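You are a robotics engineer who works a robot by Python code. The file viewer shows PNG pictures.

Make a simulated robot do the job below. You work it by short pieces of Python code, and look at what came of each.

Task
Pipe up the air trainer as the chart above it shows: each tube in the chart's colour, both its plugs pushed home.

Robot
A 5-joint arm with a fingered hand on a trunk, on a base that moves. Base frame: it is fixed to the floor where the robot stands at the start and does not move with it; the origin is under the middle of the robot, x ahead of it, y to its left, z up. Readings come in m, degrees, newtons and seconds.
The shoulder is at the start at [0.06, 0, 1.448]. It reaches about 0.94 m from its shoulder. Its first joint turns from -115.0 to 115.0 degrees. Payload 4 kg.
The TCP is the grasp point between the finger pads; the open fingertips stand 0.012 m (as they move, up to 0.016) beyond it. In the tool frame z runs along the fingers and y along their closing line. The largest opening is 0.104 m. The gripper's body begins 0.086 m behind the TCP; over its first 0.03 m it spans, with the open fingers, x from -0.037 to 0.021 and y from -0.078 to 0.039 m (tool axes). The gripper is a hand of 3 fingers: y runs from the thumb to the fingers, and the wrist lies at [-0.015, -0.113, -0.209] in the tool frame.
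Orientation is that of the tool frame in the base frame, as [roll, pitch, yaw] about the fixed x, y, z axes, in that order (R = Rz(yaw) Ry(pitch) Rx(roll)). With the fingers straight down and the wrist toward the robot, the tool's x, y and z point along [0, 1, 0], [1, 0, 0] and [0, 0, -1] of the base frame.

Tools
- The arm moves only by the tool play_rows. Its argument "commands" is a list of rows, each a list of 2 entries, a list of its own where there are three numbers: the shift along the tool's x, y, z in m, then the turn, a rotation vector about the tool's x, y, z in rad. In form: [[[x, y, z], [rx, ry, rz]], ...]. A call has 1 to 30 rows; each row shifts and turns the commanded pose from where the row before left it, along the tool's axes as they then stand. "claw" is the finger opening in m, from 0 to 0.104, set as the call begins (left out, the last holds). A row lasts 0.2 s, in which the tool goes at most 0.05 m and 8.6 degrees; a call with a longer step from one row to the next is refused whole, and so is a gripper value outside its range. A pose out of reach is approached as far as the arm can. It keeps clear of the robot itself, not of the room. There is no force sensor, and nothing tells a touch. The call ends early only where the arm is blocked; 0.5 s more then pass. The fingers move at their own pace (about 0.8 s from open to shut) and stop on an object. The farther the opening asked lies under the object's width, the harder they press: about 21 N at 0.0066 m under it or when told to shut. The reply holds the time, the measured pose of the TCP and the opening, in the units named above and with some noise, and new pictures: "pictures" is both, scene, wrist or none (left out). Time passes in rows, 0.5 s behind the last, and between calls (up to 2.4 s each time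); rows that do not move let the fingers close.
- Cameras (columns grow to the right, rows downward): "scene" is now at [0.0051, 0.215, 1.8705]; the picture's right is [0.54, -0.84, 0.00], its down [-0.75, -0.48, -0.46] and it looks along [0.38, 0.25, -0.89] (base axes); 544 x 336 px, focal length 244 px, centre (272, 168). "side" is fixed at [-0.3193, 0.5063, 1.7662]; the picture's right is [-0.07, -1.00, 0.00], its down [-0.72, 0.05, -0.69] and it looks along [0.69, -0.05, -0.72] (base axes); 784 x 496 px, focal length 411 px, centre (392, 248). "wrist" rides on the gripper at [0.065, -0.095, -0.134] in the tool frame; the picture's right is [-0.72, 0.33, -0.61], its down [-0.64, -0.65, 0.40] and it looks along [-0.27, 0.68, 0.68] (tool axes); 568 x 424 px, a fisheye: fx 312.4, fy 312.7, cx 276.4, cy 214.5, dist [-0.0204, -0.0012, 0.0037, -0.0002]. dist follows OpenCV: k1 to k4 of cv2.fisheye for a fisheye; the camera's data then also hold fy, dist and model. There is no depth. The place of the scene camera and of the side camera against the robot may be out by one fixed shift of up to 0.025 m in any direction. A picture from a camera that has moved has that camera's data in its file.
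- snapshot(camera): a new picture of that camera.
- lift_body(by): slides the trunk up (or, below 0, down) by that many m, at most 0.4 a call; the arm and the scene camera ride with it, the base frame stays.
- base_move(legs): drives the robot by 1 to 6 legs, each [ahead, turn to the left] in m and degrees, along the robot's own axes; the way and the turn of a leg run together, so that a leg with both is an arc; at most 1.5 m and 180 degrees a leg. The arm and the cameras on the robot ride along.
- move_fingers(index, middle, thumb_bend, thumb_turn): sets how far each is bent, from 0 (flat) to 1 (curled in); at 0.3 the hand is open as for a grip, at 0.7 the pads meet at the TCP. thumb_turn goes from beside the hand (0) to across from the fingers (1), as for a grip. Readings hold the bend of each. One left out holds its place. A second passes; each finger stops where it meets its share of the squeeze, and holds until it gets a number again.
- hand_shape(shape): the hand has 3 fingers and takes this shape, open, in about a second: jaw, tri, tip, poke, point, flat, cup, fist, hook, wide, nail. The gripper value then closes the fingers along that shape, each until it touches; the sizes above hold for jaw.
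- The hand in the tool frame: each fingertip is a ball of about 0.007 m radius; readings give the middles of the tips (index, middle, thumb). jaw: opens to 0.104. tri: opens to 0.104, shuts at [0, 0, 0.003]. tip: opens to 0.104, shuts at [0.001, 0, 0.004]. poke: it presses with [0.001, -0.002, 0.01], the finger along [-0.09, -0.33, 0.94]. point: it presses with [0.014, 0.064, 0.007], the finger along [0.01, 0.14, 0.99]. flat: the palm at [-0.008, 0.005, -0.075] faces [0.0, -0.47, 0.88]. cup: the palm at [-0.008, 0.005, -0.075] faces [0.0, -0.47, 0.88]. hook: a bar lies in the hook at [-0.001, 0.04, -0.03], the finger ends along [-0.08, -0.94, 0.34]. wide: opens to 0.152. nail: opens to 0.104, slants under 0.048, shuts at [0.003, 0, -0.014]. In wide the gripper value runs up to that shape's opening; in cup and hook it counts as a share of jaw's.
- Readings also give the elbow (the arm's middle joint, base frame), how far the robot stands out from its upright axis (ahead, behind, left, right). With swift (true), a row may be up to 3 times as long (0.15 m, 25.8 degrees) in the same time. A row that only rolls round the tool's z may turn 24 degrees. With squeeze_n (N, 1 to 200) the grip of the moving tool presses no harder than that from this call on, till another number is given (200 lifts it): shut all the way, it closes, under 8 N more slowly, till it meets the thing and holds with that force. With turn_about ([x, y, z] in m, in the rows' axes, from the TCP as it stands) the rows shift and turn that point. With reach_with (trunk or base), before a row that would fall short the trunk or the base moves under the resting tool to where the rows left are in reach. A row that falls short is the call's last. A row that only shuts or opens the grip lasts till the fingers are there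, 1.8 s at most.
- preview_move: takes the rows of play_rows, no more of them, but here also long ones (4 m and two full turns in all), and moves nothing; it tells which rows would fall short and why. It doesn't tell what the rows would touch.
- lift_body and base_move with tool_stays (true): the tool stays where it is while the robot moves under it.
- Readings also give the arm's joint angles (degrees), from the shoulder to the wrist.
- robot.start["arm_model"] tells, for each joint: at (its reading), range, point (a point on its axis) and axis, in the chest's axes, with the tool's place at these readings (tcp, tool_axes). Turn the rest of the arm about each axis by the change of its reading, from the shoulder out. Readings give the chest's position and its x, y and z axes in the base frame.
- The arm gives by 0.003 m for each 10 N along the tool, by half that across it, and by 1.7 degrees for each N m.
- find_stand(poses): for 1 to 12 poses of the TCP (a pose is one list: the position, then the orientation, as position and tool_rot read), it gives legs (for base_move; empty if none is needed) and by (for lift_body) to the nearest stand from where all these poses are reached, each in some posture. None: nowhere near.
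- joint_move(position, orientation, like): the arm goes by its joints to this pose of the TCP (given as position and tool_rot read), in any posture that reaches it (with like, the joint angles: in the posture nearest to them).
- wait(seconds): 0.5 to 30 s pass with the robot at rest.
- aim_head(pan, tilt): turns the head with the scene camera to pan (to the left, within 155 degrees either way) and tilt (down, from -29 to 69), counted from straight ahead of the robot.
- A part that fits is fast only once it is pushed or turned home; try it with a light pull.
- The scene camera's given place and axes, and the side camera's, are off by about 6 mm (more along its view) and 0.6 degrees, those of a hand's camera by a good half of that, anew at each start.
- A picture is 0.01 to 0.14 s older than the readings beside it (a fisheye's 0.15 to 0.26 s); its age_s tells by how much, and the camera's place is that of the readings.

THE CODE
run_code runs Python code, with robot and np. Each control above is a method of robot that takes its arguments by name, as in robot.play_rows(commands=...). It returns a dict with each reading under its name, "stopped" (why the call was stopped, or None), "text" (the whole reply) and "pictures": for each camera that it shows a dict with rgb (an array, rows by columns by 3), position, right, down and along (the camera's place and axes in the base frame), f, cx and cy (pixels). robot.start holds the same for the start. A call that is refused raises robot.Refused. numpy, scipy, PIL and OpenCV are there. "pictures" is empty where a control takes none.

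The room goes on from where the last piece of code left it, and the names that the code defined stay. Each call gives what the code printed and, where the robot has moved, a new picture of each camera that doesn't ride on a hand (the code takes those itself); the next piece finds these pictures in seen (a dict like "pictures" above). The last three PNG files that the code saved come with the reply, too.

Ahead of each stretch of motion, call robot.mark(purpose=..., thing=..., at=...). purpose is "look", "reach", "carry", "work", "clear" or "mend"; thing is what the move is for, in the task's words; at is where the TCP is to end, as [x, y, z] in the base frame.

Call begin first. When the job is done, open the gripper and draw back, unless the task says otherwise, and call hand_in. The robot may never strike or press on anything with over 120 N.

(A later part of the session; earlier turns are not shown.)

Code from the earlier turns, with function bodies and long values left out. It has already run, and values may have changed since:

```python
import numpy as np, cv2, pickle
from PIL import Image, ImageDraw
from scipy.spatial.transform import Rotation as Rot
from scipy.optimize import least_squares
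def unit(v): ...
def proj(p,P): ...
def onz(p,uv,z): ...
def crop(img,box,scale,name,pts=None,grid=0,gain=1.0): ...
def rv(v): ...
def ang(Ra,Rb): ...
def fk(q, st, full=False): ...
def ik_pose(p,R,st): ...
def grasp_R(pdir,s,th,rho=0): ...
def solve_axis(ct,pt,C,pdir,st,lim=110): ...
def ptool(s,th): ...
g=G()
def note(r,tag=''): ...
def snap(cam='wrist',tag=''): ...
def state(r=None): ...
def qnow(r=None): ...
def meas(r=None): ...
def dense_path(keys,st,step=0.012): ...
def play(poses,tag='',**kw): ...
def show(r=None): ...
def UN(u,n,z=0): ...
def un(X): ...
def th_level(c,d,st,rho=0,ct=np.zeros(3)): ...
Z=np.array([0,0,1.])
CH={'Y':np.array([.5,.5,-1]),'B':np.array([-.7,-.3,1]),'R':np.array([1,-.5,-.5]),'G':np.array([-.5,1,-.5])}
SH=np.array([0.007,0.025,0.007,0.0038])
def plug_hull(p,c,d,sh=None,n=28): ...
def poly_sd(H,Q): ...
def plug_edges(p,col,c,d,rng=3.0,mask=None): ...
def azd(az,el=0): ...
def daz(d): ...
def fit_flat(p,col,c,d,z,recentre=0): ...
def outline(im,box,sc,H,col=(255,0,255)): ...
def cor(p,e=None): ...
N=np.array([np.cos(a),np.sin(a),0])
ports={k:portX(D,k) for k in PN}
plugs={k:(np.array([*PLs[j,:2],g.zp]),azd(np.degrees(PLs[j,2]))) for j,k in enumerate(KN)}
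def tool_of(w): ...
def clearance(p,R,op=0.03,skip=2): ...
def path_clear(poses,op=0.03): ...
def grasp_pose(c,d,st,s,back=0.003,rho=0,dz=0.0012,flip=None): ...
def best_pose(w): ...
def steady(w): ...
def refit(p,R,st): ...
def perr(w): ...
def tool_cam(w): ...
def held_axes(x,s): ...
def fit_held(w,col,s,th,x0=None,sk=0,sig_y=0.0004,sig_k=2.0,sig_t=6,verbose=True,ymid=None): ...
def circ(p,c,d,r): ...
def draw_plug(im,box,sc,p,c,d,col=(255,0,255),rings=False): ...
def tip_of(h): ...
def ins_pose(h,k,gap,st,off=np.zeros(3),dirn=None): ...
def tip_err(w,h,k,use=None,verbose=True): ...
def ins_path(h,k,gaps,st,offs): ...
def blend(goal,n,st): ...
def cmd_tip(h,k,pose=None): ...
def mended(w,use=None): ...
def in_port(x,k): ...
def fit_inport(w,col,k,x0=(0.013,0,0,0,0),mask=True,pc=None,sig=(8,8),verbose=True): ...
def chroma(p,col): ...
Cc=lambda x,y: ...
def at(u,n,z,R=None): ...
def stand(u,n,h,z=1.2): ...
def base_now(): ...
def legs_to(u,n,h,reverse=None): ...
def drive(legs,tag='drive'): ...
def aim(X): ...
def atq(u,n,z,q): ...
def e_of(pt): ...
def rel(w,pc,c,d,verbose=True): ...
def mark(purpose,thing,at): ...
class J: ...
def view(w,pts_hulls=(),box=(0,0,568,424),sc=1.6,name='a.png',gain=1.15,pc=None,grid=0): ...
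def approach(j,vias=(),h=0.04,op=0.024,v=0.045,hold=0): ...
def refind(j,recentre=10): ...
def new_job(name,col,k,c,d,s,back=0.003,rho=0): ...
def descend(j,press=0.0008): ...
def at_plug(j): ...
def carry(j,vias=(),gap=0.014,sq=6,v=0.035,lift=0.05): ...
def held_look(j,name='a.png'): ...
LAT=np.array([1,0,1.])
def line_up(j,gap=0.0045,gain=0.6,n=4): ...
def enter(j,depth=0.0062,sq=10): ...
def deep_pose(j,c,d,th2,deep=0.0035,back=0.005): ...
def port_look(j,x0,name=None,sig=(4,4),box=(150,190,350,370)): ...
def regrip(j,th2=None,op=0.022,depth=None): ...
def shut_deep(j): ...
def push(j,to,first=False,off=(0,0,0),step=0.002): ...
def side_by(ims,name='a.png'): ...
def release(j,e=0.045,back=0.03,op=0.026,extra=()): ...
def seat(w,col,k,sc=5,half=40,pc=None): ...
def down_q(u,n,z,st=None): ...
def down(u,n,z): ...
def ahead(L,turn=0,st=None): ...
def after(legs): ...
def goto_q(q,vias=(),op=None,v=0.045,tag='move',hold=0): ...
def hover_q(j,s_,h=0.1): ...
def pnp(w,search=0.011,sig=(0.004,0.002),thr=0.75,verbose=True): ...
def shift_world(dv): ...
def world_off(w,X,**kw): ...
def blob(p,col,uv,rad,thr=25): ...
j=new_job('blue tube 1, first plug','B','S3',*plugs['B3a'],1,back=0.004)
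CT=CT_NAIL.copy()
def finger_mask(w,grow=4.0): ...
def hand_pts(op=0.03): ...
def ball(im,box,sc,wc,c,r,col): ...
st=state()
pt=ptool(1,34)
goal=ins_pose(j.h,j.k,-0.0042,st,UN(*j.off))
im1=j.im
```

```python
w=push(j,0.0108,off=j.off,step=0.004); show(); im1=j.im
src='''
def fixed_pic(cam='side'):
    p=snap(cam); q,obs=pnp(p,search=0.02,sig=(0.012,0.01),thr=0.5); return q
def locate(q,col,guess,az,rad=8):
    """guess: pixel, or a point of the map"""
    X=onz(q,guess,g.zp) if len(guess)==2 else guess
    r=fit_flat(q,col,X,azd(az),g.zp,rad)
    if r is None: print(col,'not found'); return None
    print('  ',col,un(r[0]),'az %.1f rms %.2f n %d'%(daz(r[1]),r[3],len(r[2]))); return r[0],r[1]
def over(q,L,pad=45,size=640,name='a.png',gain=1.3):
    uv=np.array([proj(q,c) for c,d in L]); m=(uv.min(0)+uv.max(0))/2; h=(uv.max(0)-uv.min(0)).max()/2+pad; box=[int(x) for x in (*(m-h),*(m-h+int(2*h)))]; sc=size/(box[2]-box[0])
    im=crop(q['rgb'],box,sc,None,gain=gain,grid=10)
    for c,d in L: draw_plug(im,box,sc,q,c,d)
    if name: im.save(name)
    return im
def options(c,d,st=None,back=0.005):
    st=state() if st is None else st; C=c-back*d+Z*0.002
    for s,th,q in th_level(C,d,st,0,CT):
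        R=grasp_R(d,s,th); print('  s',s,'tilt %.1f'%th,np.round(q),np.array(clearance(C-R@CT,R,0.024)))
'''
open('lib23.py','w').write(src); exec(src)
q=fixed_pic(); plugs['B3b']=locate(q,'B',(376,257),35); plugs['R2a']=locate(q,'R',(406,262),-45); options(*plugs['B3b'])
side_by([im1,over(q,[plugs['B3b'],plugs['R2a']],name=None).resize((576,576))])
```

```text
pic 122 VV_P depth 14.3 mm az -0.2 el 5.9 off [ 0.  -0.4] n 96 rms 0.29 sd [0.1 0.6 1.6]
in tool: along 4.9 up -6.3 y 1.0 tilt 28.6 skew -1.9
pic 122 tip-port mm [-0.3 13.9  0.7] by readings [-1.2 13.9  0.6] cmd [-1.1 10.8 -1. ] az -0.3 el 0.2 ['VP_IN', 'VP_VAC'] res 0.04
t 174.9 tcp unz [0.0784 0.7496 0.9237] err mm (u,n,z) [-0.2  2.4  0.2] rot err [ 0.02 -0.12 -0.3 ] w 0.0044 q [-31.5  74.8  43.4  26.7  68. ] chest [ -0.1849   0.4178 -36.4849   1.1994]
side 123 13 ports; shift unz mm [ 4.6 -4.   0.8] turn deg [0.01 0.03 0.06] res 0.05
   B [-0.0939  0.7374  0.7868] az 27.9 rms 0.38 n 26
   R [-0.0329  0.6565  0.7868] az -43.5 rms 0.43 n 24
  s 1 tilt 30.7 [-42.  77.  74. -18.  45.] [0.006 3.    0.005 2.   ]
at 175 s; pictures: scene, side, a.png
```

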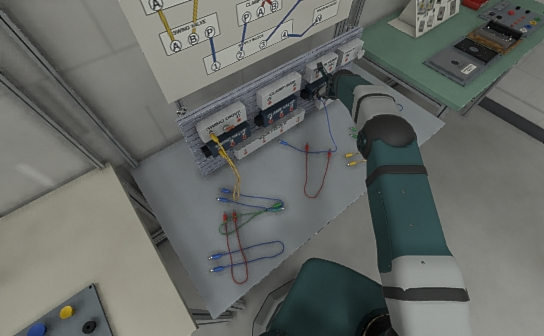

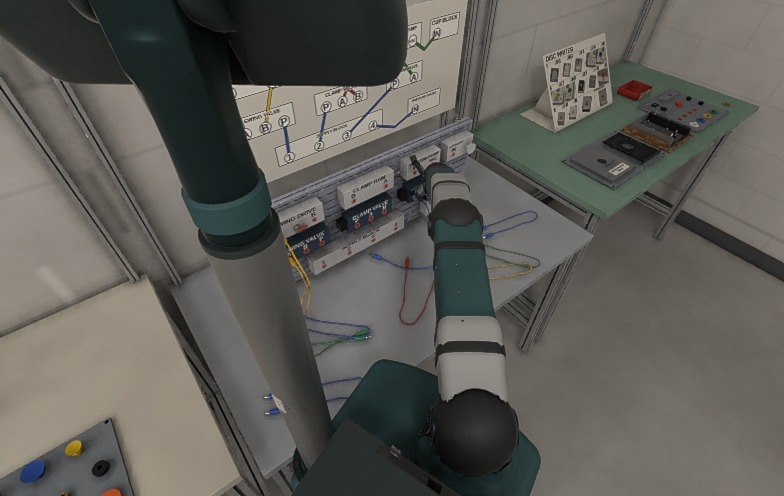

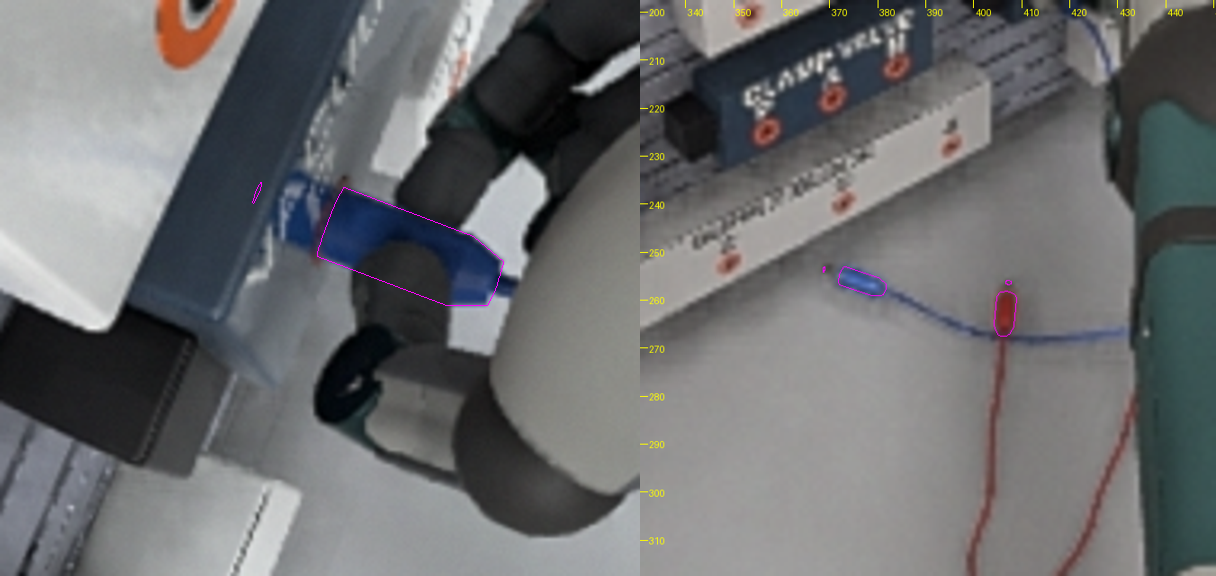

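```python
src='''
def timed(dense,v=0.045,w=8,v0=0.012,v1=0.004,k0=0.5,k1=0.33):
    """one pose per row: speed grows from v0 with the way gone, and falls to v1 with the way left"""
    ds=np.array([max(np.linalg.norm(b[0]-a[0]),1e-9) for a,b in zip(dense,dense[1:])]); da=np.array([ang(a[1],b[1]) for a,b in zip(dense,dense[1:])])
    de=np.maximum(ds,da/w*v); s=de.cumsum()-de/2; vv=np.minimum(v,np.minimum(v0+k0*s,v1+k1*(de.sum()-s)))
    c=np.r_[0,(de/vv).cumsum()]; n=int(np.ceil(c[-1])); out=[]
    for t in np.arange(1,n+1)/n*c[-1]:
        i=max(1,min(np.searchsorted(c,t-1e-12),len(c)-1)); f=(t-c[i-1])/(c[i]-c[i-1]); a,b=dense[i-1],dense[i]
        out.append((a[0]+f*(b[0]-a[0]),a[1]@rv(f*Rot.from_matrix(a[1].T@b[1]).as_rotvec())))
    return out
def off_keys(j,e=0.035,back=0.025):
    """unload the pinch, then draw the open fingers off a seated plug"""
    st=state(); p0,R=ins_pose(j.h,j.k,-0.014,st,UN(*j.off)); ew=R@e_of(j.h[1])
    return [(p0,R),refit(p0+0.018*ew-0.004*N,R,st),refit(p0+e*ew-back*N,R,st)]
def let_go(j,op=0.024,e=0.035,back=0.025,extra=()):
    K=off_keys(j,e,back)+list(extra); mark('clear',j.name+' in '+j.k,K[-1][0])
    poses=[K[0]]*2+timed(dense_path(K,state(),0.004),v=0.035,v0=0.006,v1=0.02); print('let go',len(poses),path_clear(poses,op))
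    play(poses,'off '+j.k,claw=op,squeeze_n=5,pictures='none'); j.w=steady(snap(tag='seated '+j.k)); return j.w
def pick_pose(j,st=None,dz=0.0008):
    p,R,j.th,q=grasp_pose(j.c,j.d,state() if st is None else st,j.s,back=j.back,rho=j.rho,dz=dz); return p+getattr(g,'bias',np.zeros(3)),R,q
def go_down(j,vias=(),op=0.024,h=0.0,v=0.045,frm=None,pre=0.05,lean=0.5):
    """flow down round the plug (or to h over it); frm: a seated job to let go of first"""
    st=state(); p,R,q=pick_pose(j); print('tilt %.1f'%j.th,'q',np.round(q),'clear',np.array(clearance(p,R,op)))
    keys=off_keys(frm) if frm else [g.cmd]; hold=[keys[0]]*2 if frm else []; q0=ik_pose(*keys[-1],st)[0]
    keys+=[atq(u,n,z,q0+f*(q-q0)) for u,n,z,f in vias]; ax=unit(Z*(1-lean)-lean*R[:,2]); ax=ax/ax[2]
    keys+=[refit(p+ax*(h+pre),R,st)]+([refit(p+ax*0.02,R,st)] if h==0 else [])+[refit(p+ax*h,R,st)]
    poses=hold+timed(dense_path(keys,st,0.005),v=v,v0=0.006 if frm else 0.012,v1=0.003 if h==0 else 0.012); print(len(poses),path_clear(poses,op))
    mark('reach',j.name,p); play(poses+([poses[-1]] if h==0 else []),'to '+j.name,claw=op,squeeze_n=5,pictures='none'); return see_plug(j)
def fit_flat_m(pc,w,col,c,d,rngs=(5,3,2,1.5)):
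    m=finger_mask(w); x=np.array([c[0],c[1],daz(d)]); x0=x.copy(); mk=lambda x:(np.array([x[0],x[1],g.zp]),azd(x[2]))
    for rng in rngs:
        E=plug_edges(pc,col,*mk(x),rng,m)
        if len(E)<15: return None
        f=lambda x:np.r_[poly_sd(plug_hull(pc,*mk(x)),E)/0.5,(x-x0)/[0.004,0.004,5]]
        x=least_squares(f,x,x_scale=[1e-3,1e-3,3],loss='soft_l1').x
    return *mk(x),E,np.sqrt(np.mean(np.minimum(f(x)[:-3]*.5,1)**2))
def see_plug(j,name='a.png'):
    w=steady(snap(tag=j.name)); j.w=w; print(perr(w)); pc=mended(w); j.pc=pc; j.sh=pc['position']-cor(w)['position']
    print('ports',pc.get('seen'),'true-read mm',np.round(1e3*un(j.sh),1)); r=fit_flat_m(pc,w,j.col,j.c,j.d); j.fit=r
    if r is None: print('plug not fitted'); r=(j.c,j.d)
    else: print('plug',un(r[0]),'az %.1f n %d rms %.2f moved'%(daz(r[1]),len(r[2]),r[3]),np.round(1e3*un(r[0]-j.c),1))
    j.rel=rel(w,pc,r[0],r[1]); uv=proj(pc,r[0]); box=(int(uv[0])-85,int(uv[1])-80,int(uv[0])+85,int(uv[1])+80)
    im=crop(w['rgb'],box,3,None,gain=1.4); draw_plug(im,box,3,pc,r[0],r[1]); j.im=im
    if name: side_by([im,crop(w['rgb'],(0,0,568,424),480/424,None,gain=1.25).resize((643,480))],name)
    return w
def held_look(j,name='a.png'):
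    w=steady(snap(tag=j.name)); j.w=w; sk=-2 if j.s>0 else -0.5
    x0=np.r_[j.h[0],np.degrees(np.arctan2(j.h[1][2],abs(j.h[1][0]))),sk]
    j.x,E=fit_held(w,j.col,j.s,x0[3],x0=x0,ymid=0.0001,sig_y=0.0003,sk=sk,sig_k=0.7,sig_t=15); j.n=len(E)
    if j.n>20: j.h=held_axes(j.x,j.s)
    print('  in tool: along %.1f up %.1f'%(1e3*(j.h[0]-CT)@j.h[1],1e3*(j.h[0]-CT)@e_of(j.h[1]))); j.e=tip_err(w,j.h,j.k)
    box=(190,185,350,345); im=crop(w['rgb'],box,3,None,gain=1.4); draw_plug(im,box,3,tool_cam(w),*j.h); outline(im,box,3,circ(mended(w),ports[j.k],N,0.00875),(0,255,0)); j.im=im
    if name: side_by([im,crop(w['rgb'],(0,0,568,424),480/424,None,gain=1.25).resize((643,480))],name)
    return w
def pinch(j,sq=5):
    ct,dt=j.rel; al=(ct-CT)@dt; play([g.cmd],'close '+j.name,claw=0.0,squeeze_n=sq,pictures='none'); print('closed to',g.last['grip_width'])
    pt=ptool(j.s,j.th-3); j.h=(CT+(np.clip(al,0,0.009)+0.0005)*pt-0.0042*e_of(pt),pt)
def bring(j,vias=(),gap=0.013,v=0.035,lift=0.04,pre=0.035,first=None):
    st=state(); goal=ins_pose(j.h,j.k,gap,st,-un_off()); q0=ik_pose(*g.cmd,st)[0]; q1=ik_pose(*goal,st)[0]; mark('carry',j.name+' to '+j.k,goal[0])
    keys=[g.cmd]+([refit(g.cmd[0]+(Z*lift if first is None else first),g.cmd[1],st)] if lift else [])+[atq(u,n,z,q0+f*(q1-q0)) for u,n,z,f in vias]+[ins_pose(j.h,j.k,gap+pre,st),goal]
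    poses=timed(dense_path(keys,st,0.005),v=v,v0=0.007,v1=0.004); print(len(poses),path_clear(poses,0.012),'q',np.round(q1))
    play(poses+[poses[-1]],'before '+j.k,pictures='none'); show(); return held_look(j)
def un_off(): return np.zeros(3)
'''
open('lib24.py','w').write(src); exec(src)
jp=j; done={'SV_A':'Y','SD_A':'Y','VV_P':'B'}
j=new_job('blue tube 1, second plug','B','S3',*plugs['B3b'],1,back=0.005)
w=go_down(j,vias=[(-0.03,0.68,0.915,0.6)],op=0.023,frm=jp)
```

```text
tilt 30.7 q [-42.  77.  74. -18.  45.] clear [0.005 3.    0.005 2.   ]
17 min clearance table 0.005 panel 0.005
pic 124 off cmd mm [-0.1  1.2  0.8] deg [-0.09  0.02  0.08]
ports ['S2', 'S3'] true-read mm [ 1.3 -1.3  4.2]
plug [-0.0941  0.738   0.7868] az 26.1 n 119 rms 0.21 moved [-0.2  0.6  0. ]
in tool: along 6.2 up -5.7 y -0.8 tilt 30.7 skew 1.8
at 179 s; pictures: scene, side, a.png
```

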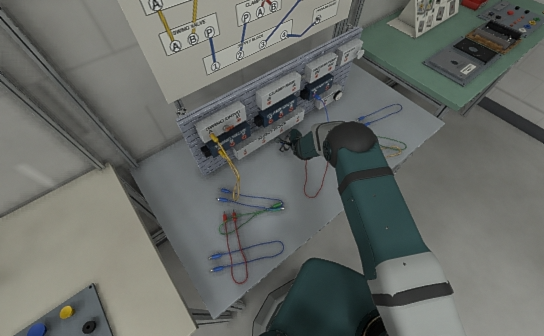

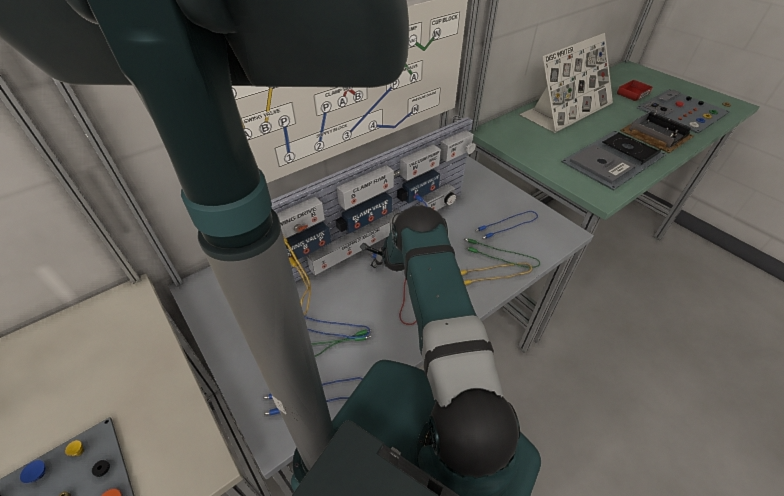

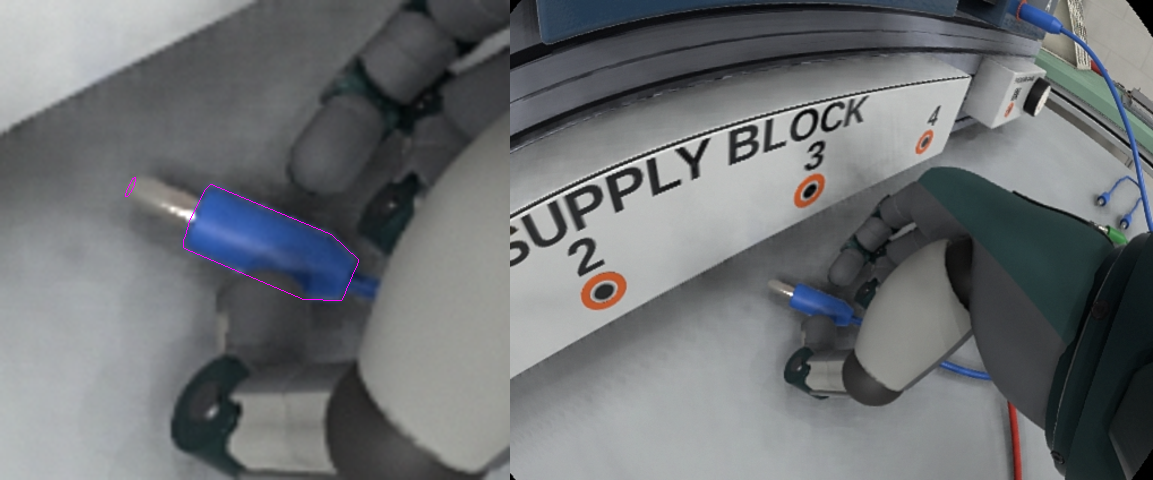

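```python
show(); print(g.last['chest axes'],g.last['fingertips'],g.last['robot x, y, heading'])
w2=snap(); L=[tool_of(w2),meas(w2['rd']),fk(qnow(w2['rd']),state(w2['rd']))]
for p_,R_ in L: print(np.round(1e3*un(p_-g.cmd[0]),1),np.round(un(np.degrees(Rot.from_matrix(R_@g.cmd[1].T).as_rotvec())),2))
steady(w2); pq,obs=pnp(w2); print(pq['seen']); r=fit_flat_m(pq,w2,'B',j.c,j.d); print(un(r[0]),r[3]); rel(w2,pq,r[0],r[1])
# size of the plug in the picture as a check of its distance
x,E=fit_held(w2,'B',1,31,x0=np.r_[j.rel[0],31,1],sig_y=0.005,ymid=0,sig_k=3); c_,d_=held_axes(x,1); print('up',1e3*(c_-CT)@e_of(d_),'y',c_[1]*1e3)
x,E=fit_held(g.pics[109],'B',1,32,x0=np.r_[j.rel[0],32,0],sig_y=0.005,ymid=0,sig_k=3); c_,d_=held_axes(x,1); print('up',1e3*(c_-CT)@e_of(d_),'y',c_[1]*1e3)
```

```text
t 178.5 tcp unz [-0.0937  0.7395  0.7743] err mm (u,n,z) [0.6 1.5 0.1] rot err [-0.06  0.14  0.07] w 0.0234 q [-42.3  77.3  73.2 -17.   44.6] chest [ -0.1864   0.4167 -36.5548   1.1997]
[[0.8033, -0.5956, -0.0001], [0.5956, 0.8033, -0.0003], [0.0003, 0.0002, 1.0]] [[0.0019, 0.0191, -0.0138], [-0.0089, -0.0039, -0.0479], [0.0027, -0.0198, -0.0153]] [-0.1849, 0.4192, -36.6]
[-1.9  1.6  1.3] [-0.02  0.    0.11]
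[0.6 1.5 0.1] [-0.15  0.03  0.07]
[ 2.1 -0.1  1. ] [-0.13  0.05 -0.05]
wrist 125 3 ports; shift unz mm [ 1.2 -1.4  4.3] turn deg [ 0.    0.03 -0.05] res 0.04
['S2', 'S3', 'S4']
[-0.0941  0.7379  0.7868] 0.21397129337190543
in tool: along 6.2 up -5.9 y -0.7 tilt 30.7 skew 1.7
held: along 6.0 up -6.4 y -0.5 mm, tilt 30.8 skew 1.9, n 119 rms 0.20, sd [0.3 0.3 0.4 1.7 1.2]
up -6.204530809424226 y -0.4787269552511755
held: along 5.6 up -3.6 y 1.7 mm, tilt 33.5 skew 2.4, n 136 rms 0.25, sd [0.3 0.4 0.6 1.4 1. ]
up -3.4060604579299407 y 1.7384416413912487
at 179 s; pictures: none, as the robot has not moved
```

```python
src='''
def settle(j,force=False):
    """finish the way down (and sideways) by the picture"""
    ct,dt=j.rel; R=g.cmd[1]; e=e_of(dt); up_=(ct-CT)@e; al=(ct-CT)@dt-j.back; y=ct[1]
    dv=R@(dt*(al if abs(al)>0.0022 else 0)+np.array([0,1,0])*(y if abs(y)>0.0025 else 0)); dv[2]=0
    press=meas()[0][2]-g.cmd[0][2]
    if up_<-0.0033: dv[2]=up_+0.0024-0.0012
    if np.linalg.norm(dv)<1e-4: return False
    print('settle mm',np.round(1e3*un(dv),1)); st=state(); goal=refit(g.cmd[0]+dv,R,st); poses=blend(goal,2,st)
    play(poses+[poses[-1]],'settle '+j.name,pictures='none'); see_plug(j); return True
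'''
open('lib25.py','w').write(src); exec(src)
settle(j); show()
```

```text
settle mm [ 0.   0.  -4.5]
pic 126 off cmd mm [1.1 0.8 4.6] deg [-0.02 -0.07 -0.01]
ports ['S2', 'S3', 'S4'] true-read mm [ 0.4 -0.6  0.9]
plug [-0.0941  0.7379  0.7868] az 26.1 n 127 rms 0.24 moved [-0.2  0.5  0. ]
in tool: along 5.9 up -1.8 y -1.3 tilt 30.7 skew 1.8
t 179.6 tcp unz [-0.0922  0.7383  0.774 ] err mm (u,n,z) [2.1 0.4 4.4] rot err [-0.11 -0.05 -0.07] w 0.0229 q [-42.3  77.6  72.8 -17.   44.5] chest [ -0.1871   0.4177 -36.5582   1.1997]
at 180 s; pictures: scene, side, a.png
```

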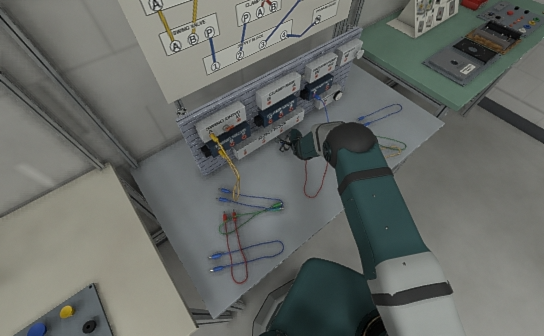

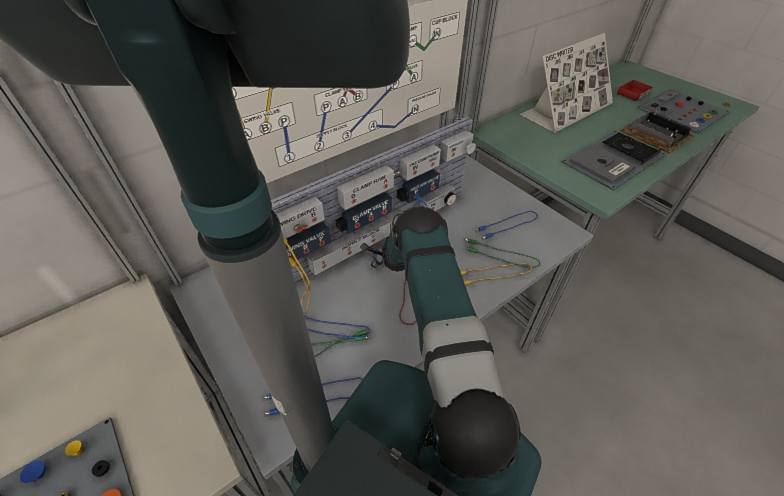

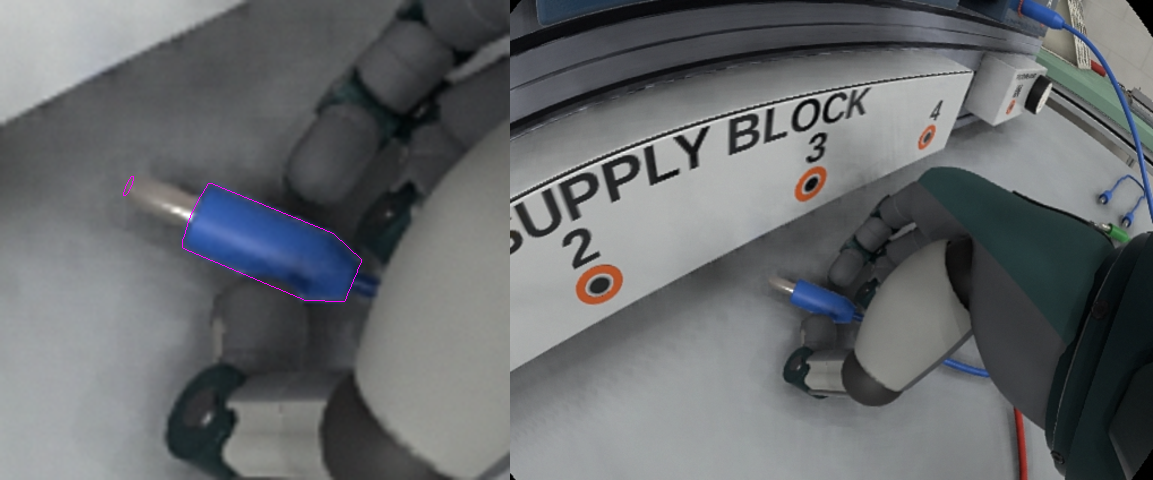

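```python
r=robot.snapshot(camera='wrist'); print({k:v for k,v in r.items() if k!='pictures'}.keys(), r['text'][:300]); print([ (p['id'],p.get('age_s')) for p in g.pics[-8:]])
src='''
def pinch(j,sq=5,press=0.001):
    ct,dt=j.rel; al=(ct-CT)@dt; now=best_pose(j.w)[0][2]-g.cmd[0][2]; dz=max(now-press,0)
    play([refit(g.cmd[0]+Z*dz,g.cmd[1],state())] if dz>0.0005 else [g.cmd],'close '+j.name,claw=0.0,squeeze_n=sq,pictures='none')
    if g.last['grip_width']>0.0175: play([g.cmd],'close '+j.name,pictures='none')
    print('eased %.1f mm, closed to'%(dz*1e3),g.last['grip_width'])
    pt=ptool(j.s,j.th-3); j.h=(CT+(np.clip(al,0,0.009)+0.0005)*pt-0.0042*e_of(pt),pt)
def cam_move(w1,w2):
    a,b=mended(w1),mended(w2); return np.round(1e3*un(b['position']-a['position']),1)
'''
open('lib26.py','w').write(src); exec(src)
pinch(j); w=bring(j,lift=0,vias=[(-0.085,0.712,0.795,0.1)],pre=0.022); t0=g.last['clock']
note(robot.wait(seconds=0.5),'wait'); w2=held_look(j); print(cam_move(w,w2),g.last['clock']-t0)
```

```text
dict_keys(['stopped', 'text', 'taken']) taken
[(119, 0.194), (120, 0.197), (121, 0.199), (122, 0.185), (123, 0.032), (124, 0.209), (125, 0.209), (126, 0.195)]
eased 3.5 mm, closed to 0.0125
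11 min clearance table 0.009 panel 0.015 q [-41.  69.  71.  15.  76.]
t 183.1 tcp unz [-0.092   0.7212  0.8293] err mm (u,n,z) [-0.1  0.7 -0.5] rot err [-0.02  0.05 -0.04] w 0.0078 q [-41.3  68.7  71.2  14.9  76.1] chest [ -0.1869   0.4185 -36.5548   1.1997]
held: along 4.3 up -5.2 y 1.0 mm, tilt 20.7 skew 0.7, n 107 rms 0.60, sd [0.  0.2 0.2 0.2 0.3]
  in tool: along 4.8 up -5.5
pic 127 tip-port mm [  3.3 -13.6   2.8] by readings [  1.6 -12.8   1.9] cmd [  2.3 -14.2   1.6] az -3.9 el 5.8 ['CV_P', 'CV_A', 'CV_B', 'S2', 'S3'] res 0.17
held: along 3.9 up -9.7 y 4.1 mm, tilt 20.7 skew 1.0, n 105 rms 0.51, sd [0.2 0.4 0.4 0.6 0.5]
  in tool: along 4.4 up -10.0
pic 128 tip-port mm [  4.1 -13.6  -2.6] by readings [  2.5 -12.7  -3.8] cmd [  3.1 -14.1  -3.9] az -4.2 el 5.7 ['CV_P', 'CV_A', 'CV_B', 'S2', 'S3'] res 0.14
[ 0.  -0.1  0.1] 1.200000000000017
at 184 s; pictures: scene, side, a.png
```

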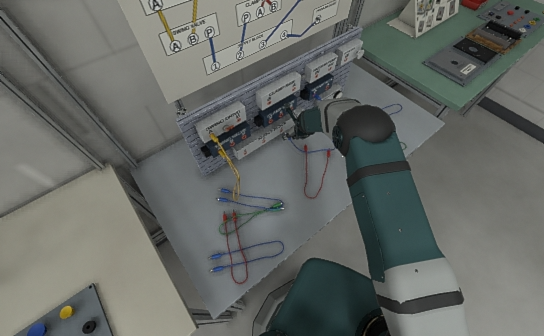

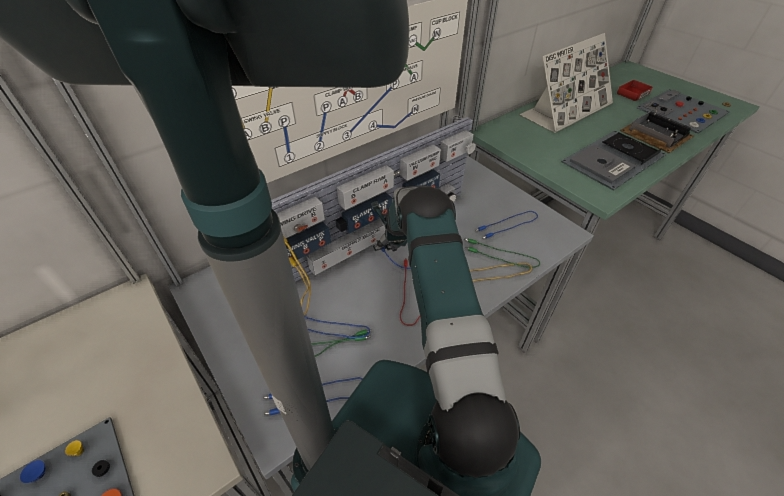

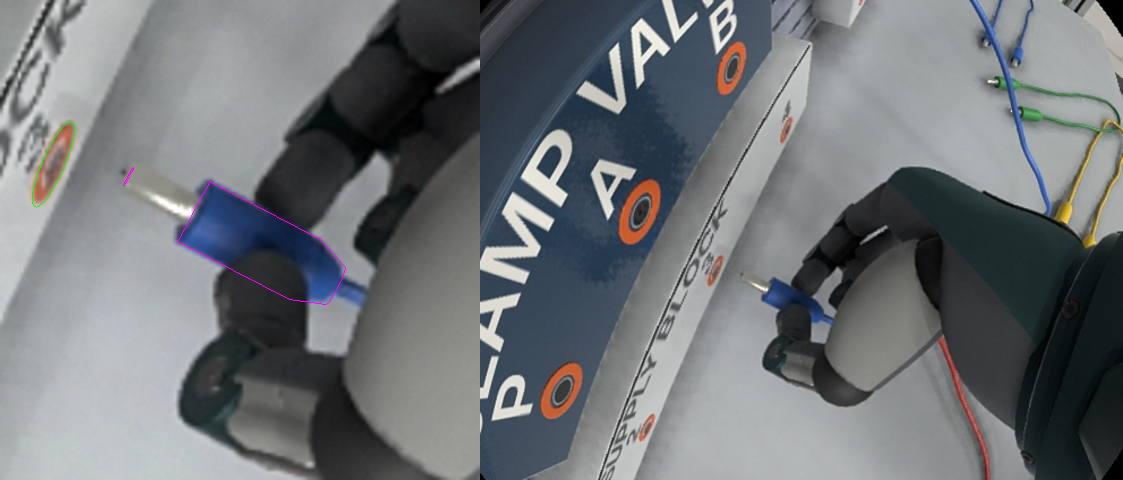

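```python
w3=steady(snap()); box=(225,235,315,300); ims=[]
for ww in (w,w2,w3):
    im=crop(ww['rgb'],box,6,None,gain=1.6)
    x,E=fit_held(ww,'B',1,20,x0=np.r_[CT+0.005*ptool(1,20)-0.004*e_of(ptool(1,20)),20,-2],ymid=0.0001,sig_y=0.0003,sk=-2,sig_k=0.7,sig_t=15)
    draw_plug(im,box,6,tool_cam(ww),*held_axes(x,1)); dr=ImageDraw.Draw(im)
    for e in E: X,Y=(e[0]+.5-box[0])*6,(e[1]+.5-box[1])*6; dr.ellipse([X-1,Y-1,X+1,Y+1],fill=(255,255,0))
    ims.append(im)
side_by(ims); print(g.last['fingertips'])
S=lambda ww:np.clip((np.asarray(ww['rgb'],float)@CH['B'])*3,0,255)[...,None].repeat(3,2)
side_by([crop(S(ww),box,6,None) for ww in (g.pics[114],w,w3)],'b.png')
```

```text
held: along 4.0 up -8.5 y 3.3 mm, tilt 21.1 skew 0.4, n 107 rms 0.49, sd [0.1 0.1 0.1 0.3 0.3]
held: along 4.1 up -6.9 y 2.1 mm, tilt 20.5 skew 1.2, n 108 rms 0.59, sd [0.1 0.3 0.3 0.3 0.3]
held: along 4.1 up -6.5 y 1.7 mm, tilt 20.3 skew 1.4, n 106 rms 0.61, sd [0.5 0.7 0.9 0.  0.3]
[[0.003, 0.0104, -0.0134], [-0.0092, -0.0037, -0.0527], [0.0017, -0.0133, -0.0147]]
at 184 s; pictures: a.png, b.png
```

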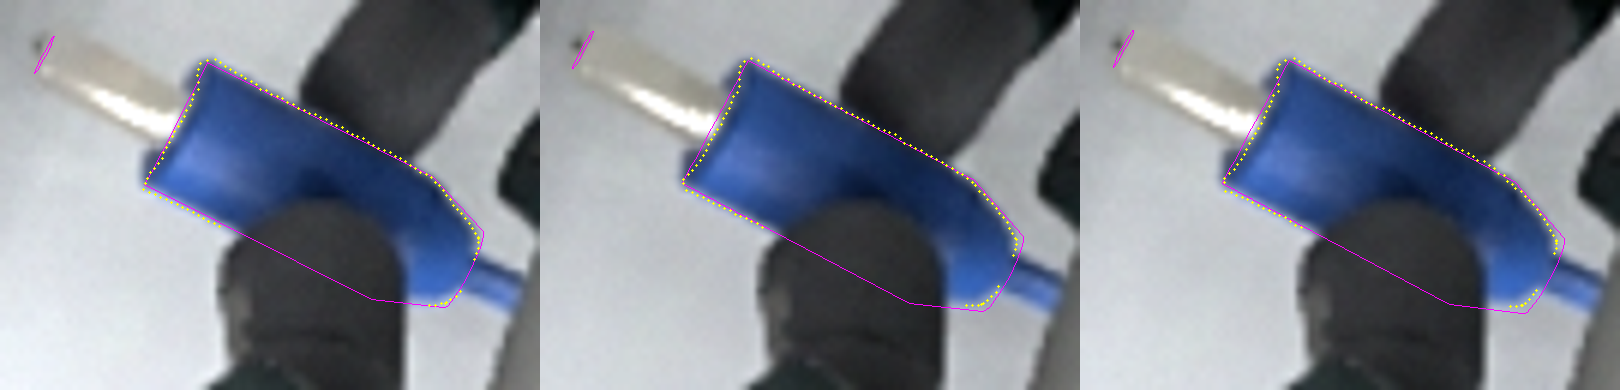

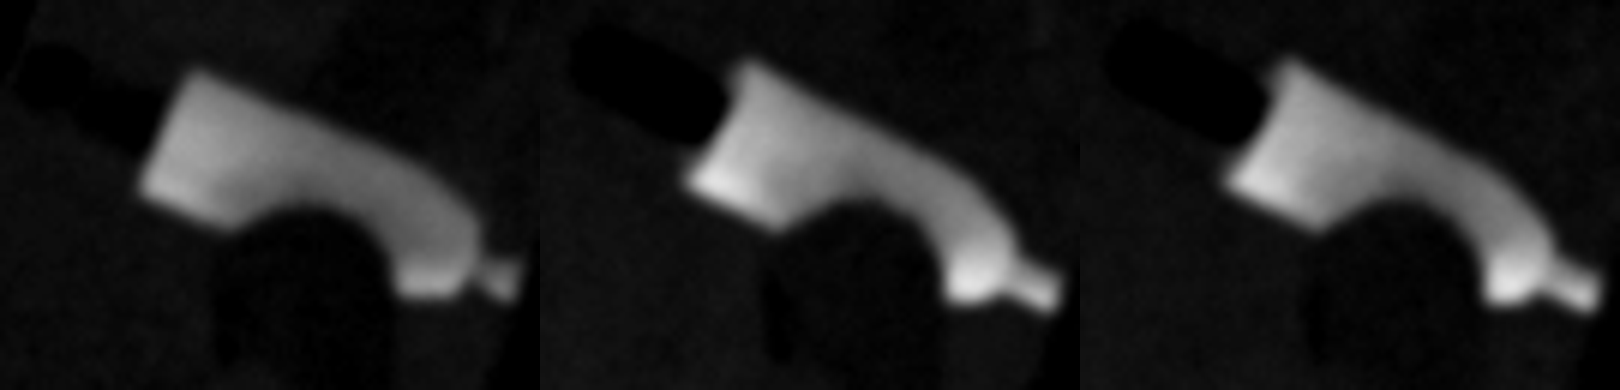

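```python
src='''
def plug_hull(p,c,d,sh=None,n=28):
    """outline of the plug's coloured flank: its front edge is the near rim"""
    r,L,lc,r2=SH if sh is None else sh
    e1=unit(np.cross(d,c-p['position'])); e2=np.cross(d,e1); e2=e2 if e2@(p['position']-c)>0 else -e2; a=np.arange(n)*2*np.pi/n
    ring=np.outer(np.cos(a),e1)+np.outer(np.sin(a),e2)
    P=np.vstack([c+d*L/2+r*ring,c-d*L/2+r*ring,c-d*(L/2+lc)+r2*ring]); uv=proj(p,P)
    I=cv2.convexHull(uv.astype(np.float32),returnPoints=False).ravel(); s=d@unit(p['position']-c-d*L/2)
    if s<=0 or s>0.6 or not np.any(I>=n): return uv[I]
    k=next(i for i in range(len(I)) if I[i]>=n and I[i-1]<n); I=np.roll(I,-k); B=uv[I[I>=n]]; rim=uv[:n//2+1]
    if np.linalg.norm(B[-1]-rim[0])>np.linalg.norm(B[-1]-rim[-1]): rim=rim[::-1]
    return np.vstack([B,rim])
def poly_sd(H,Q):
    E=np.roll(H,-1,0)-H; l2=(E**2).sum(1)+1e-12; Nn=np.c_[E[:,1],-E[:,0]]/np.sqrt(l2)[:,None]
    if (H[:,0]*E[:,1]-H[:,1]*E[:,0]).sum()<0: Nn=-Nn
    D=Q[:,None]-H[None]; t=np.clip((D*E).sum(2)/l2,0,1); V=D-t[...,None]*E; dist=np.linalg.norm(V,axis=2); i=dist.argmin(1); k=np.arange(len(Q))
    return dist[k,i]*np.where((V[k,i]*Nn[i]).sum(1)>=0,1,-1)
'''
open('lib27.py','w').write(src); exec(src)
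ims=[]
for ww,th in ((g.pics[110],30),(g.pics[111],28),(g.pics[114],25),(w,16),(w2,16),(w3,16)):
    x,E=fit_held(ww,'B',1,th,x0=np.r_[CT+0.005*ptool(1,th)-0.004*e_of(ptool(1,th)),th,-2],ymid=0.0001,sig_y=0.0003,sk=-2,sig_k=3,sig_t=15)
    if th==16:
        im=crop(ww['rgb'],box,6,None,gain=1.6); draw_plug(im,box,6,tool_cam(ww),*held_axes(x,1)); ims.append(im); tip_err(ww,held_axes(x,1),'S3')
side_by(ims)
```

```text
held: along 5.2 up -4.4 y 0.0 mm, tilt 29.8 skew -0.7, n 111 rms 0.23, sd [0.2 0.3 0.3 1.6 1.2]
held: along 5.2 up -4.9 y 0.2 mm, tilt 25.8 skew -1.6, n 114 rms 0.27, sd [0.3 0.3 0.4 1.4 1. ]
held: along 5.2 up -4.8 y 0.0 mm, tilt 23.9 skew -2.3, n 114 rms 0.26, sd [0.3 0.3 0.4 1.2 0.8]
held: along 4.5 up -3.9 y -0.3 mm, tilt 12.5 skew -5.0, n 104 rms 0.23, sd [0.2 0.3 0.4 0.7 0.6]
pic 127 tip-port mm [  2.4 -14.    9.7] by readings [  0.8 -13.1   8.8] cmd [  1.5 -14.5   8.5] az -2.6 el 15.8 ['CV_P', 'CV_A', 'CV_B', 'S2', 'S3'] res 0.17
held: along 4.5 up -4.2 y -0.3 mm, tilt 11.4 skew -5.2, n 105 rms 0.22, sd [0.2 0.3 0.4 0.7 0.5]
pic 128 tip-port mm [  2.6 -14.1  10.1] by readings [  0.9 -13.2   8.9] cmd [  1.6 -14.6   8.7] az -2.9 el 16.8 ['CV_P', 'CV_A', 'CV_B', 'S2', 'S3'] res 0.14
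held: along 4.6 up -4.1 y -0.4 mm, tilt 11.3 skew -5.4, n 105 rms 0.24, sd [0.2 0.3 0.4 0.7 0.5]
pic 129 tip-port mm [  2.5 -14.1  10.4] by readings [  0.8 -13.2   9.2] cmd [  1.5 -14.6   9. ] az -2.8 el 17.0 ['CV_P', 'CV_A', 'CV_B', 'S2', 'S3'] res 0.14
at 184 s; pictures: a.png
```

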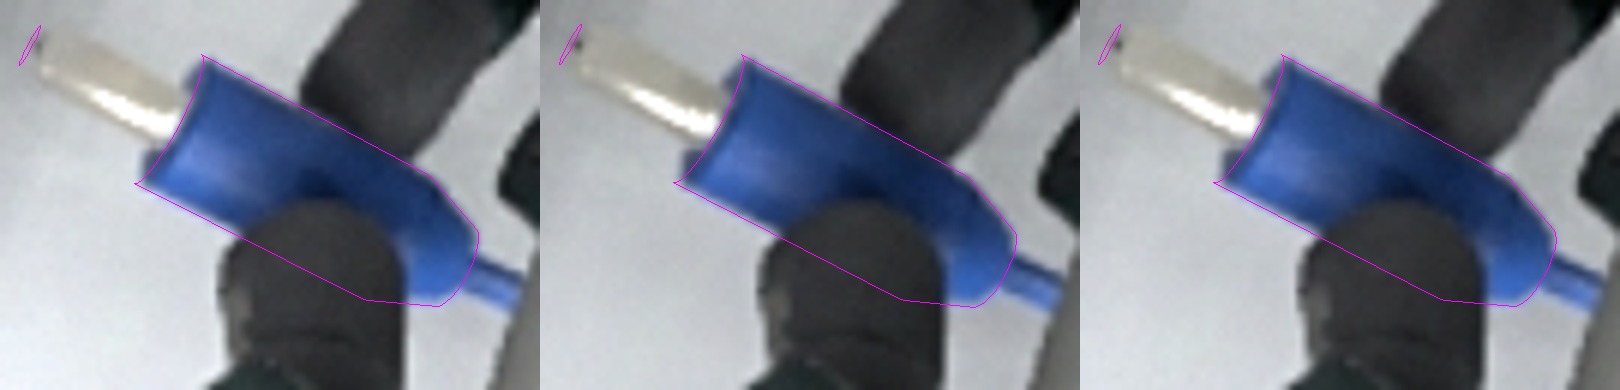

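```python
src='''
def hold_par(h):
    c,d=h; return np.array([(c-CT)@d,(c-CT)@e_of(d),c[1]-((c-CT)@d)*d[1],np.degrees(np.arctan2(d[2],abs(d[0]))),np.degrees(np.arcsin(d[1]))])
def hold_of(P,s):
    d=held_axes([0,0,0,P[3],P[4]],s)[1]; return CT+P[0]*d+P[1]*e_of(d)+np.array([0,P[2],0]),d
def mouth_pose(j,P,nom,gap,off):
    """hand leaned as for a plug at tilt nom, the plug (held as P) with its tip gap before the hole"""
    st=state(); Pn=np.array(P); Pn[3]=nom; hn=hold_of(Pn,j.s); tip=tip_of(hold_of(P,j.s))
    L=solve_axis(tip,hn[1],ports[j.k]-gap*N+UN(*off),N,st)
    if not L: raise RuntimeError('port out of reach')
    return L[0][1],L[0][2]
def held_look(j,name='a.png'):
    w=steady(snap(tag=j.name)); j.w=w; sk=-2 if j.s>0 else -0.5; best=None; P=hold_par(j.h)
    for dth in (0,-10):
        h=hold_of(P+[0,0,0,dth,0],j.s); x0=np.r_[h[0],P[3]+dth,P[4]]
        x,E=fit_held(w,j.col,j.s,x0[3],x0=x0,ymid=0.0001,sig_y=0.0003,sk=sk,sig_k=1.0,sig_t=20,verbose=False)
        r=np.minimum(poly_sd(plug_hull(tool_cam(w),*held_axes(x,j.s)),E)**2,1) if len(E) else np.ones(1); sc=(1-np.minimum(r/0.5,1)).sum()
        if best is None or sc>best[0]+2: best=(sc,x,len(E),np.sqrt(r.mean()))
    _,j.x,j.n,j.rms=best
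    if j.n>20: j.h=held_axes(j.x,j.s)
    P=hold_par(j.h); print('held: along %.1f up %.1f y %.1f tilt %.1f skew %.1f'%(*(1e3*P[:3]),*P[3:]),'n %d rms %.2f w %.4f'%(j.n,j.rms,g.last['grip_width'])); j.e=tip_err(w,j.h,j.k)
    box=(190,185,350,345); im=crop(w['rgb'],box,3,None,gain=1.4); draw_plug(im,box,3,tool_cam(w),*j.h); outline(im,box,3,circ(mended(w),ports[j.k],N,0.00875),(0,255,0)); j.im=im
    if name: side_by([im,crop(w['rgb'],(0,0,568,424),480/424,None,gain=1.25).resize((643,480))],name)
    return w
def line_up(j,gap=0.004,gain=0.8,n=4,min_nom=26,sq=None):
    st=state(); j.off=gain*(cmd_tip(j.h,j.k)-j.e)*LAT; P=hold_par(j.h); j.nom=max(P[3],min_nom)
    mark('work','push '+j.name+' into '+j.k,ins_pose(hold_of([*P[:3],34,P[4]],j.s),j.k,-0.014,st)[0]); kw={} if sq is None else dict(claw=0.0,squeeze_n=sq)
    poses=blend(mouth_pose(j,P,j.nom,gap,j.off),n,st); print(path_clear(poses,0.012)); play(poses+[poses[-1]]*2,'near '+j.k,pictures='none',**kw); return held_look(j,None)
'''
open('lib28.py','w').write(src); exec(src)
j.h=held_axes(x,1); w=held_look(j,None)
w=line_up(j,sq=10,n=5); j.im.save('a.png'); show()
```

```text
held: along 4.9 up -4.6 y 0.2 tilt 11.6 skew -5.1 n 106 rms 0.25 w 0.0078
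pic 130 tip-port mm [  2.6 -14.1  10. ] by readings [  0.9 -13.2   8.8] cmd [  1.6 -14.6   8.6] az -2.9 el 16.7 ['CV_P', 'CV_A', 'CV_B', 'S2', 'S3'] res 0.14
min clearance table 0.035 panel -0.001
held: along 5.3 up -4.7 y 0.0 tilt 11.8 skew -3.2 n 102 rms 0.20 w 0.0071
pic 131 tip-port mm [-1.6 -1.9 -1.1] by readings [-1.6 -1.9 -1.1] cmd [-0.1 -3.6 -1.7] az -9.1 el 10.9 [] res 0.00
t 185.9 tcp unz [-0.0978  0.7316  0.8228] err mm (u,n,z) [-0.6  1.1  0.3] rot err [-0.08  0.18  0.07] w 0.0071 q [-42.2  72.4  62.6  25.6  80.9] chest [ -0.1868   0.4185 -36.5548   1.1997]
at 186 s; pictures: scene, side, a.png
```

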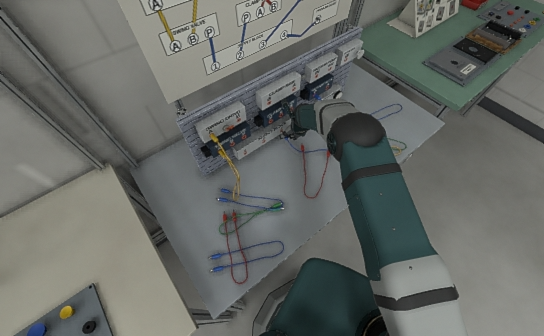

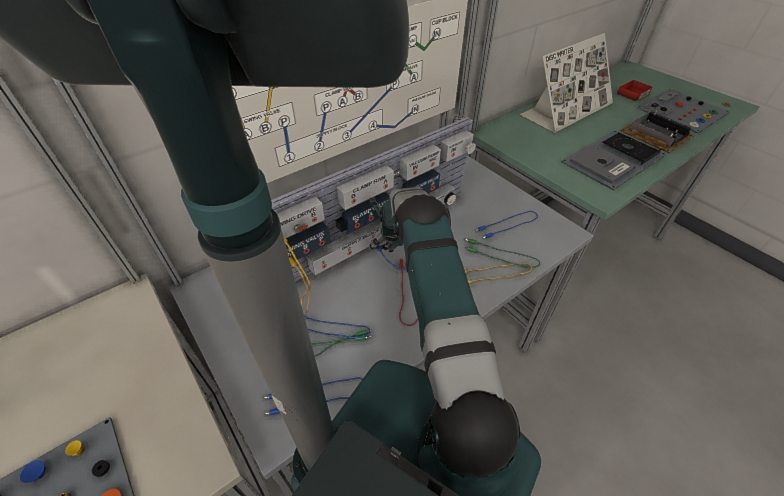

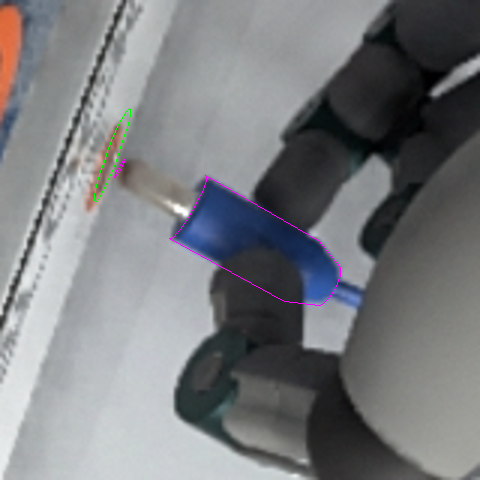

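```python
src='''
def start_in(j,nom2=34,depth=0.0042):
    """tip into the hole, then the hand swings until the plug lies on the port's axis"""
    P=hold_par(j.h); nom2=max(nom2,P[3]); L=[(0.0018,0),(0,0),(-0.0016,0)]
    m=int(np.clip(np.ceil(max(j.nom-P[3],nom2-j.nom)/4),2,4)); L+=[(-0.0016-(depth-0.0016)*f**0.8,f) for f in np.arange(1,m+1)/m]
    poses=[mouth_pose(j,[*P[:3],P[3]+f*(nom2-P[3]),P[4]],j.nom+f*(nom2-j.nom),gp,j.off) for gp,f in L]
    j.h=hold_of([*P[:3],nom2,P[4]],j.s); print(path_clear(poses,0.012)); play(poses+[poses[-1]],'enter '+j.k,pictures='none')
    return port_look(j,(depth,0,0,0,0),sig=(8,8))
def port_look(j,x0,name=None,sig=(4,4),box=(190,185,350,345)):
    w=steady(snap(tag=j.name)); j.w=w; j.xi,j.pc,E=fit_inport(w,j.col,j.k,x0,sig=sig); j.n=len(E); print('   ',j.pc.get('seen'),end=' '); j.hp=rel(w,j.pc,*in_port(j.xi,j.k))
    im=crop(w['rgb'],box,3,None,gain=1.4); draw_plug(im,box,3,j.pc,*in_port(j.xi,j.k)); j.im=im
    if name: im.save(name)
    return w
'''
open('lib29.py','w').write(src); exec(src)
j.off=np.array([-0.0002,0,-0.0016]); w=start_in(j); j.im.save('a.png'); show()
```

```text
min clearance table 0.035 panel -0.003
pic 132 S3 depth 4.3 mm az 0.8 el -2.0 off [ 0.6 -0.2] n 97 rms 0.26 sd [0.2 0.4 1.4]
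    ['CV_P', 'CV_A', 'CV_B'] in tool: along 4.7 up -5.5 y -0.1 tilt 35.9 skew -2.7
t 188.2 tcp unz [-0.0914  0.7409  0.8308] err mm (u,n,z) [0.1 0.6 1.6] rot err [-0.19  0.09  0.26] w 0.0069 q [-42.2  70.3  69.1  12.8  83.2] chest [ -0.1869   0.4184 -36.5548   1.1997]
at 188 s; pictures: scene, side, a.png
```

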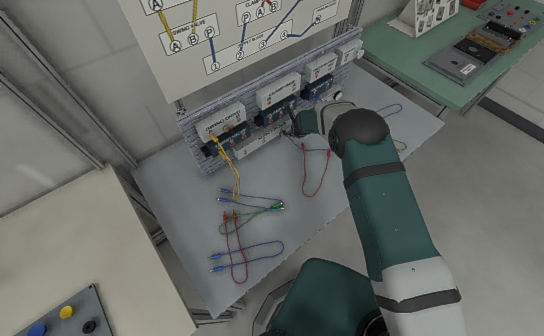

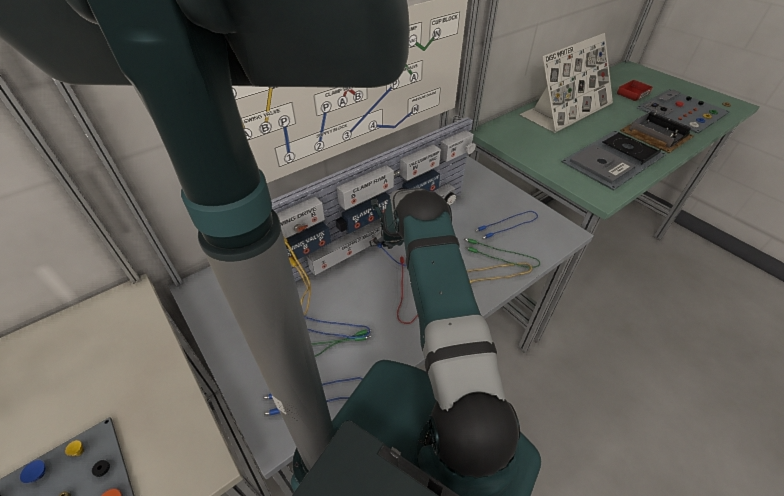

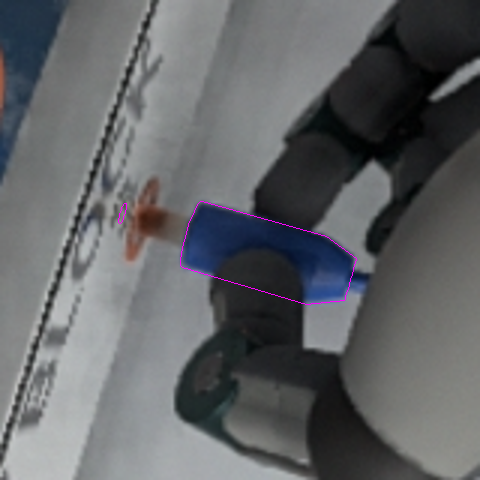

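```python
src='''
def press_home(j,to=0.0235,min_nom=34):
    st=state(); P=hold_par(j.hp); c,d=in_port(j.xi,j.k); p,R=g.cmd
    j.off=np.clip(un(p+R@j.hp[0]-c)*LAT,-0.004,0.004); P[3]=np.clip(P[3],min_nom,50); P[4]=np.clip(P[4],-3.5,2); j.h=hold_of(P,j.s); d0=max(cmd_tip(j.h,j.k)[1],j.xi[0])
    mark('work','push '+j.name+' home in '+j.k,ins_pose(j.h,j.k,-0.014,st)[0]); n=int(np.ceil((to-d0)/0.0023))
    gaps=[-d0,-d0]+list(-np.linspace(d0,to,n+1)[1:])+[-to]*2; poses=ins_path(j.h,j.k,gaps,st,[j.off]*len(gaps)); print('off',np.round(j.off*1e3,1))
    play(poses,'push '+j.k,claw=0.0,squeeze_n=21,pictures='none'); print('   behind cmd %.1f mm, w %.4f'%(-1e3*(meas()[0]-g.cmd[0])@N,g.last['grip_width']))
    return port_look(j,(0.0135,0,0,0,0),sig=(3,3))
def push_more(j,to):
    st=state(); d0=cmd_tip(j.h,j.k)[1]; gaps=list(-np.linspace(d0,to,3)[1:])+[-to]*2
    play(ins_path(j.h,j.k,gaps,st,[j.off]*len(gaps)),'push '+j.k,pictures='none'); print('   behind cmd %.1f mm, w %.4f'%(-1e3*(meas()[0]-g.cmd[0])@N,g.last['grip_width']))
    return port_look(j,(0.0135,0,0,0,0),sig=(3,3))
def tug(j,to=0.0108):
    st=state(); d0=cmd_tip(j.h,j.k)[1]; gaps=list(-np.linspace(d0,to,4)[1:])+[-to]*2; mark('work','light pull on '+j.name,ins_pose(j.h,j.k,-0.014,st)[0])
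    play(ins_path(j.h,j.k,gaps,st,[j.off]*len(gaps)),'tug '+j.k,pictures='none'); print('   ahead of cmd %.1f mm, w %.4f'%(1e3*(meas()[0]-g.cmd[0])@N,g.last['grip_width']))
    return port_look(j,(0.0135,0,0,0,0),sig=(3,3))
def finish(j,**kw):
    ims=[j.im]; press_home(j,**kw); ims.append(j.im)
    if j.xi[0]>0.0132 and j.n>30:
        tug(j); ims.append(j.im)
        if j.xi[0]>0.0131: done[j.k]=j.col; print('HOME',j.k)
    side_by(ims)
'''
open('lib30.py','w').write(src); exec(src)
finish(j)
```

```text
off [-1.4 -0.  -3.1]
   behind cmd 6.2 mm, w 0.0059
pic 133 S3 depth 14.2 mm az 0.3 el 5.7 off [ 0.3 -0.2] n 115 rms 0.33 sd [0.1 0.3 1.2]
    ['CV_P', 'CV_A', 'CV_B'] in tool: along 0.7 up -5.4 y 0.6 tilt 31.3 skew -5.8
   ahead of cmd 3.6 mm, w 0.0050
pic 134 S3 depth 14.4 mm az -0.9 el 6.0 off [ 0.1 -0.4] n 92 rms 0.24 sd [0.1 0.4 1.7]
    ['CV_P', 'CV_A', 'CV_B'] in tool: along 4.8 up -6.2 y 0.2 tilt 30.4 skew -4.6
HOME S3
at 192 s; pictures: scene, side, a.png
```

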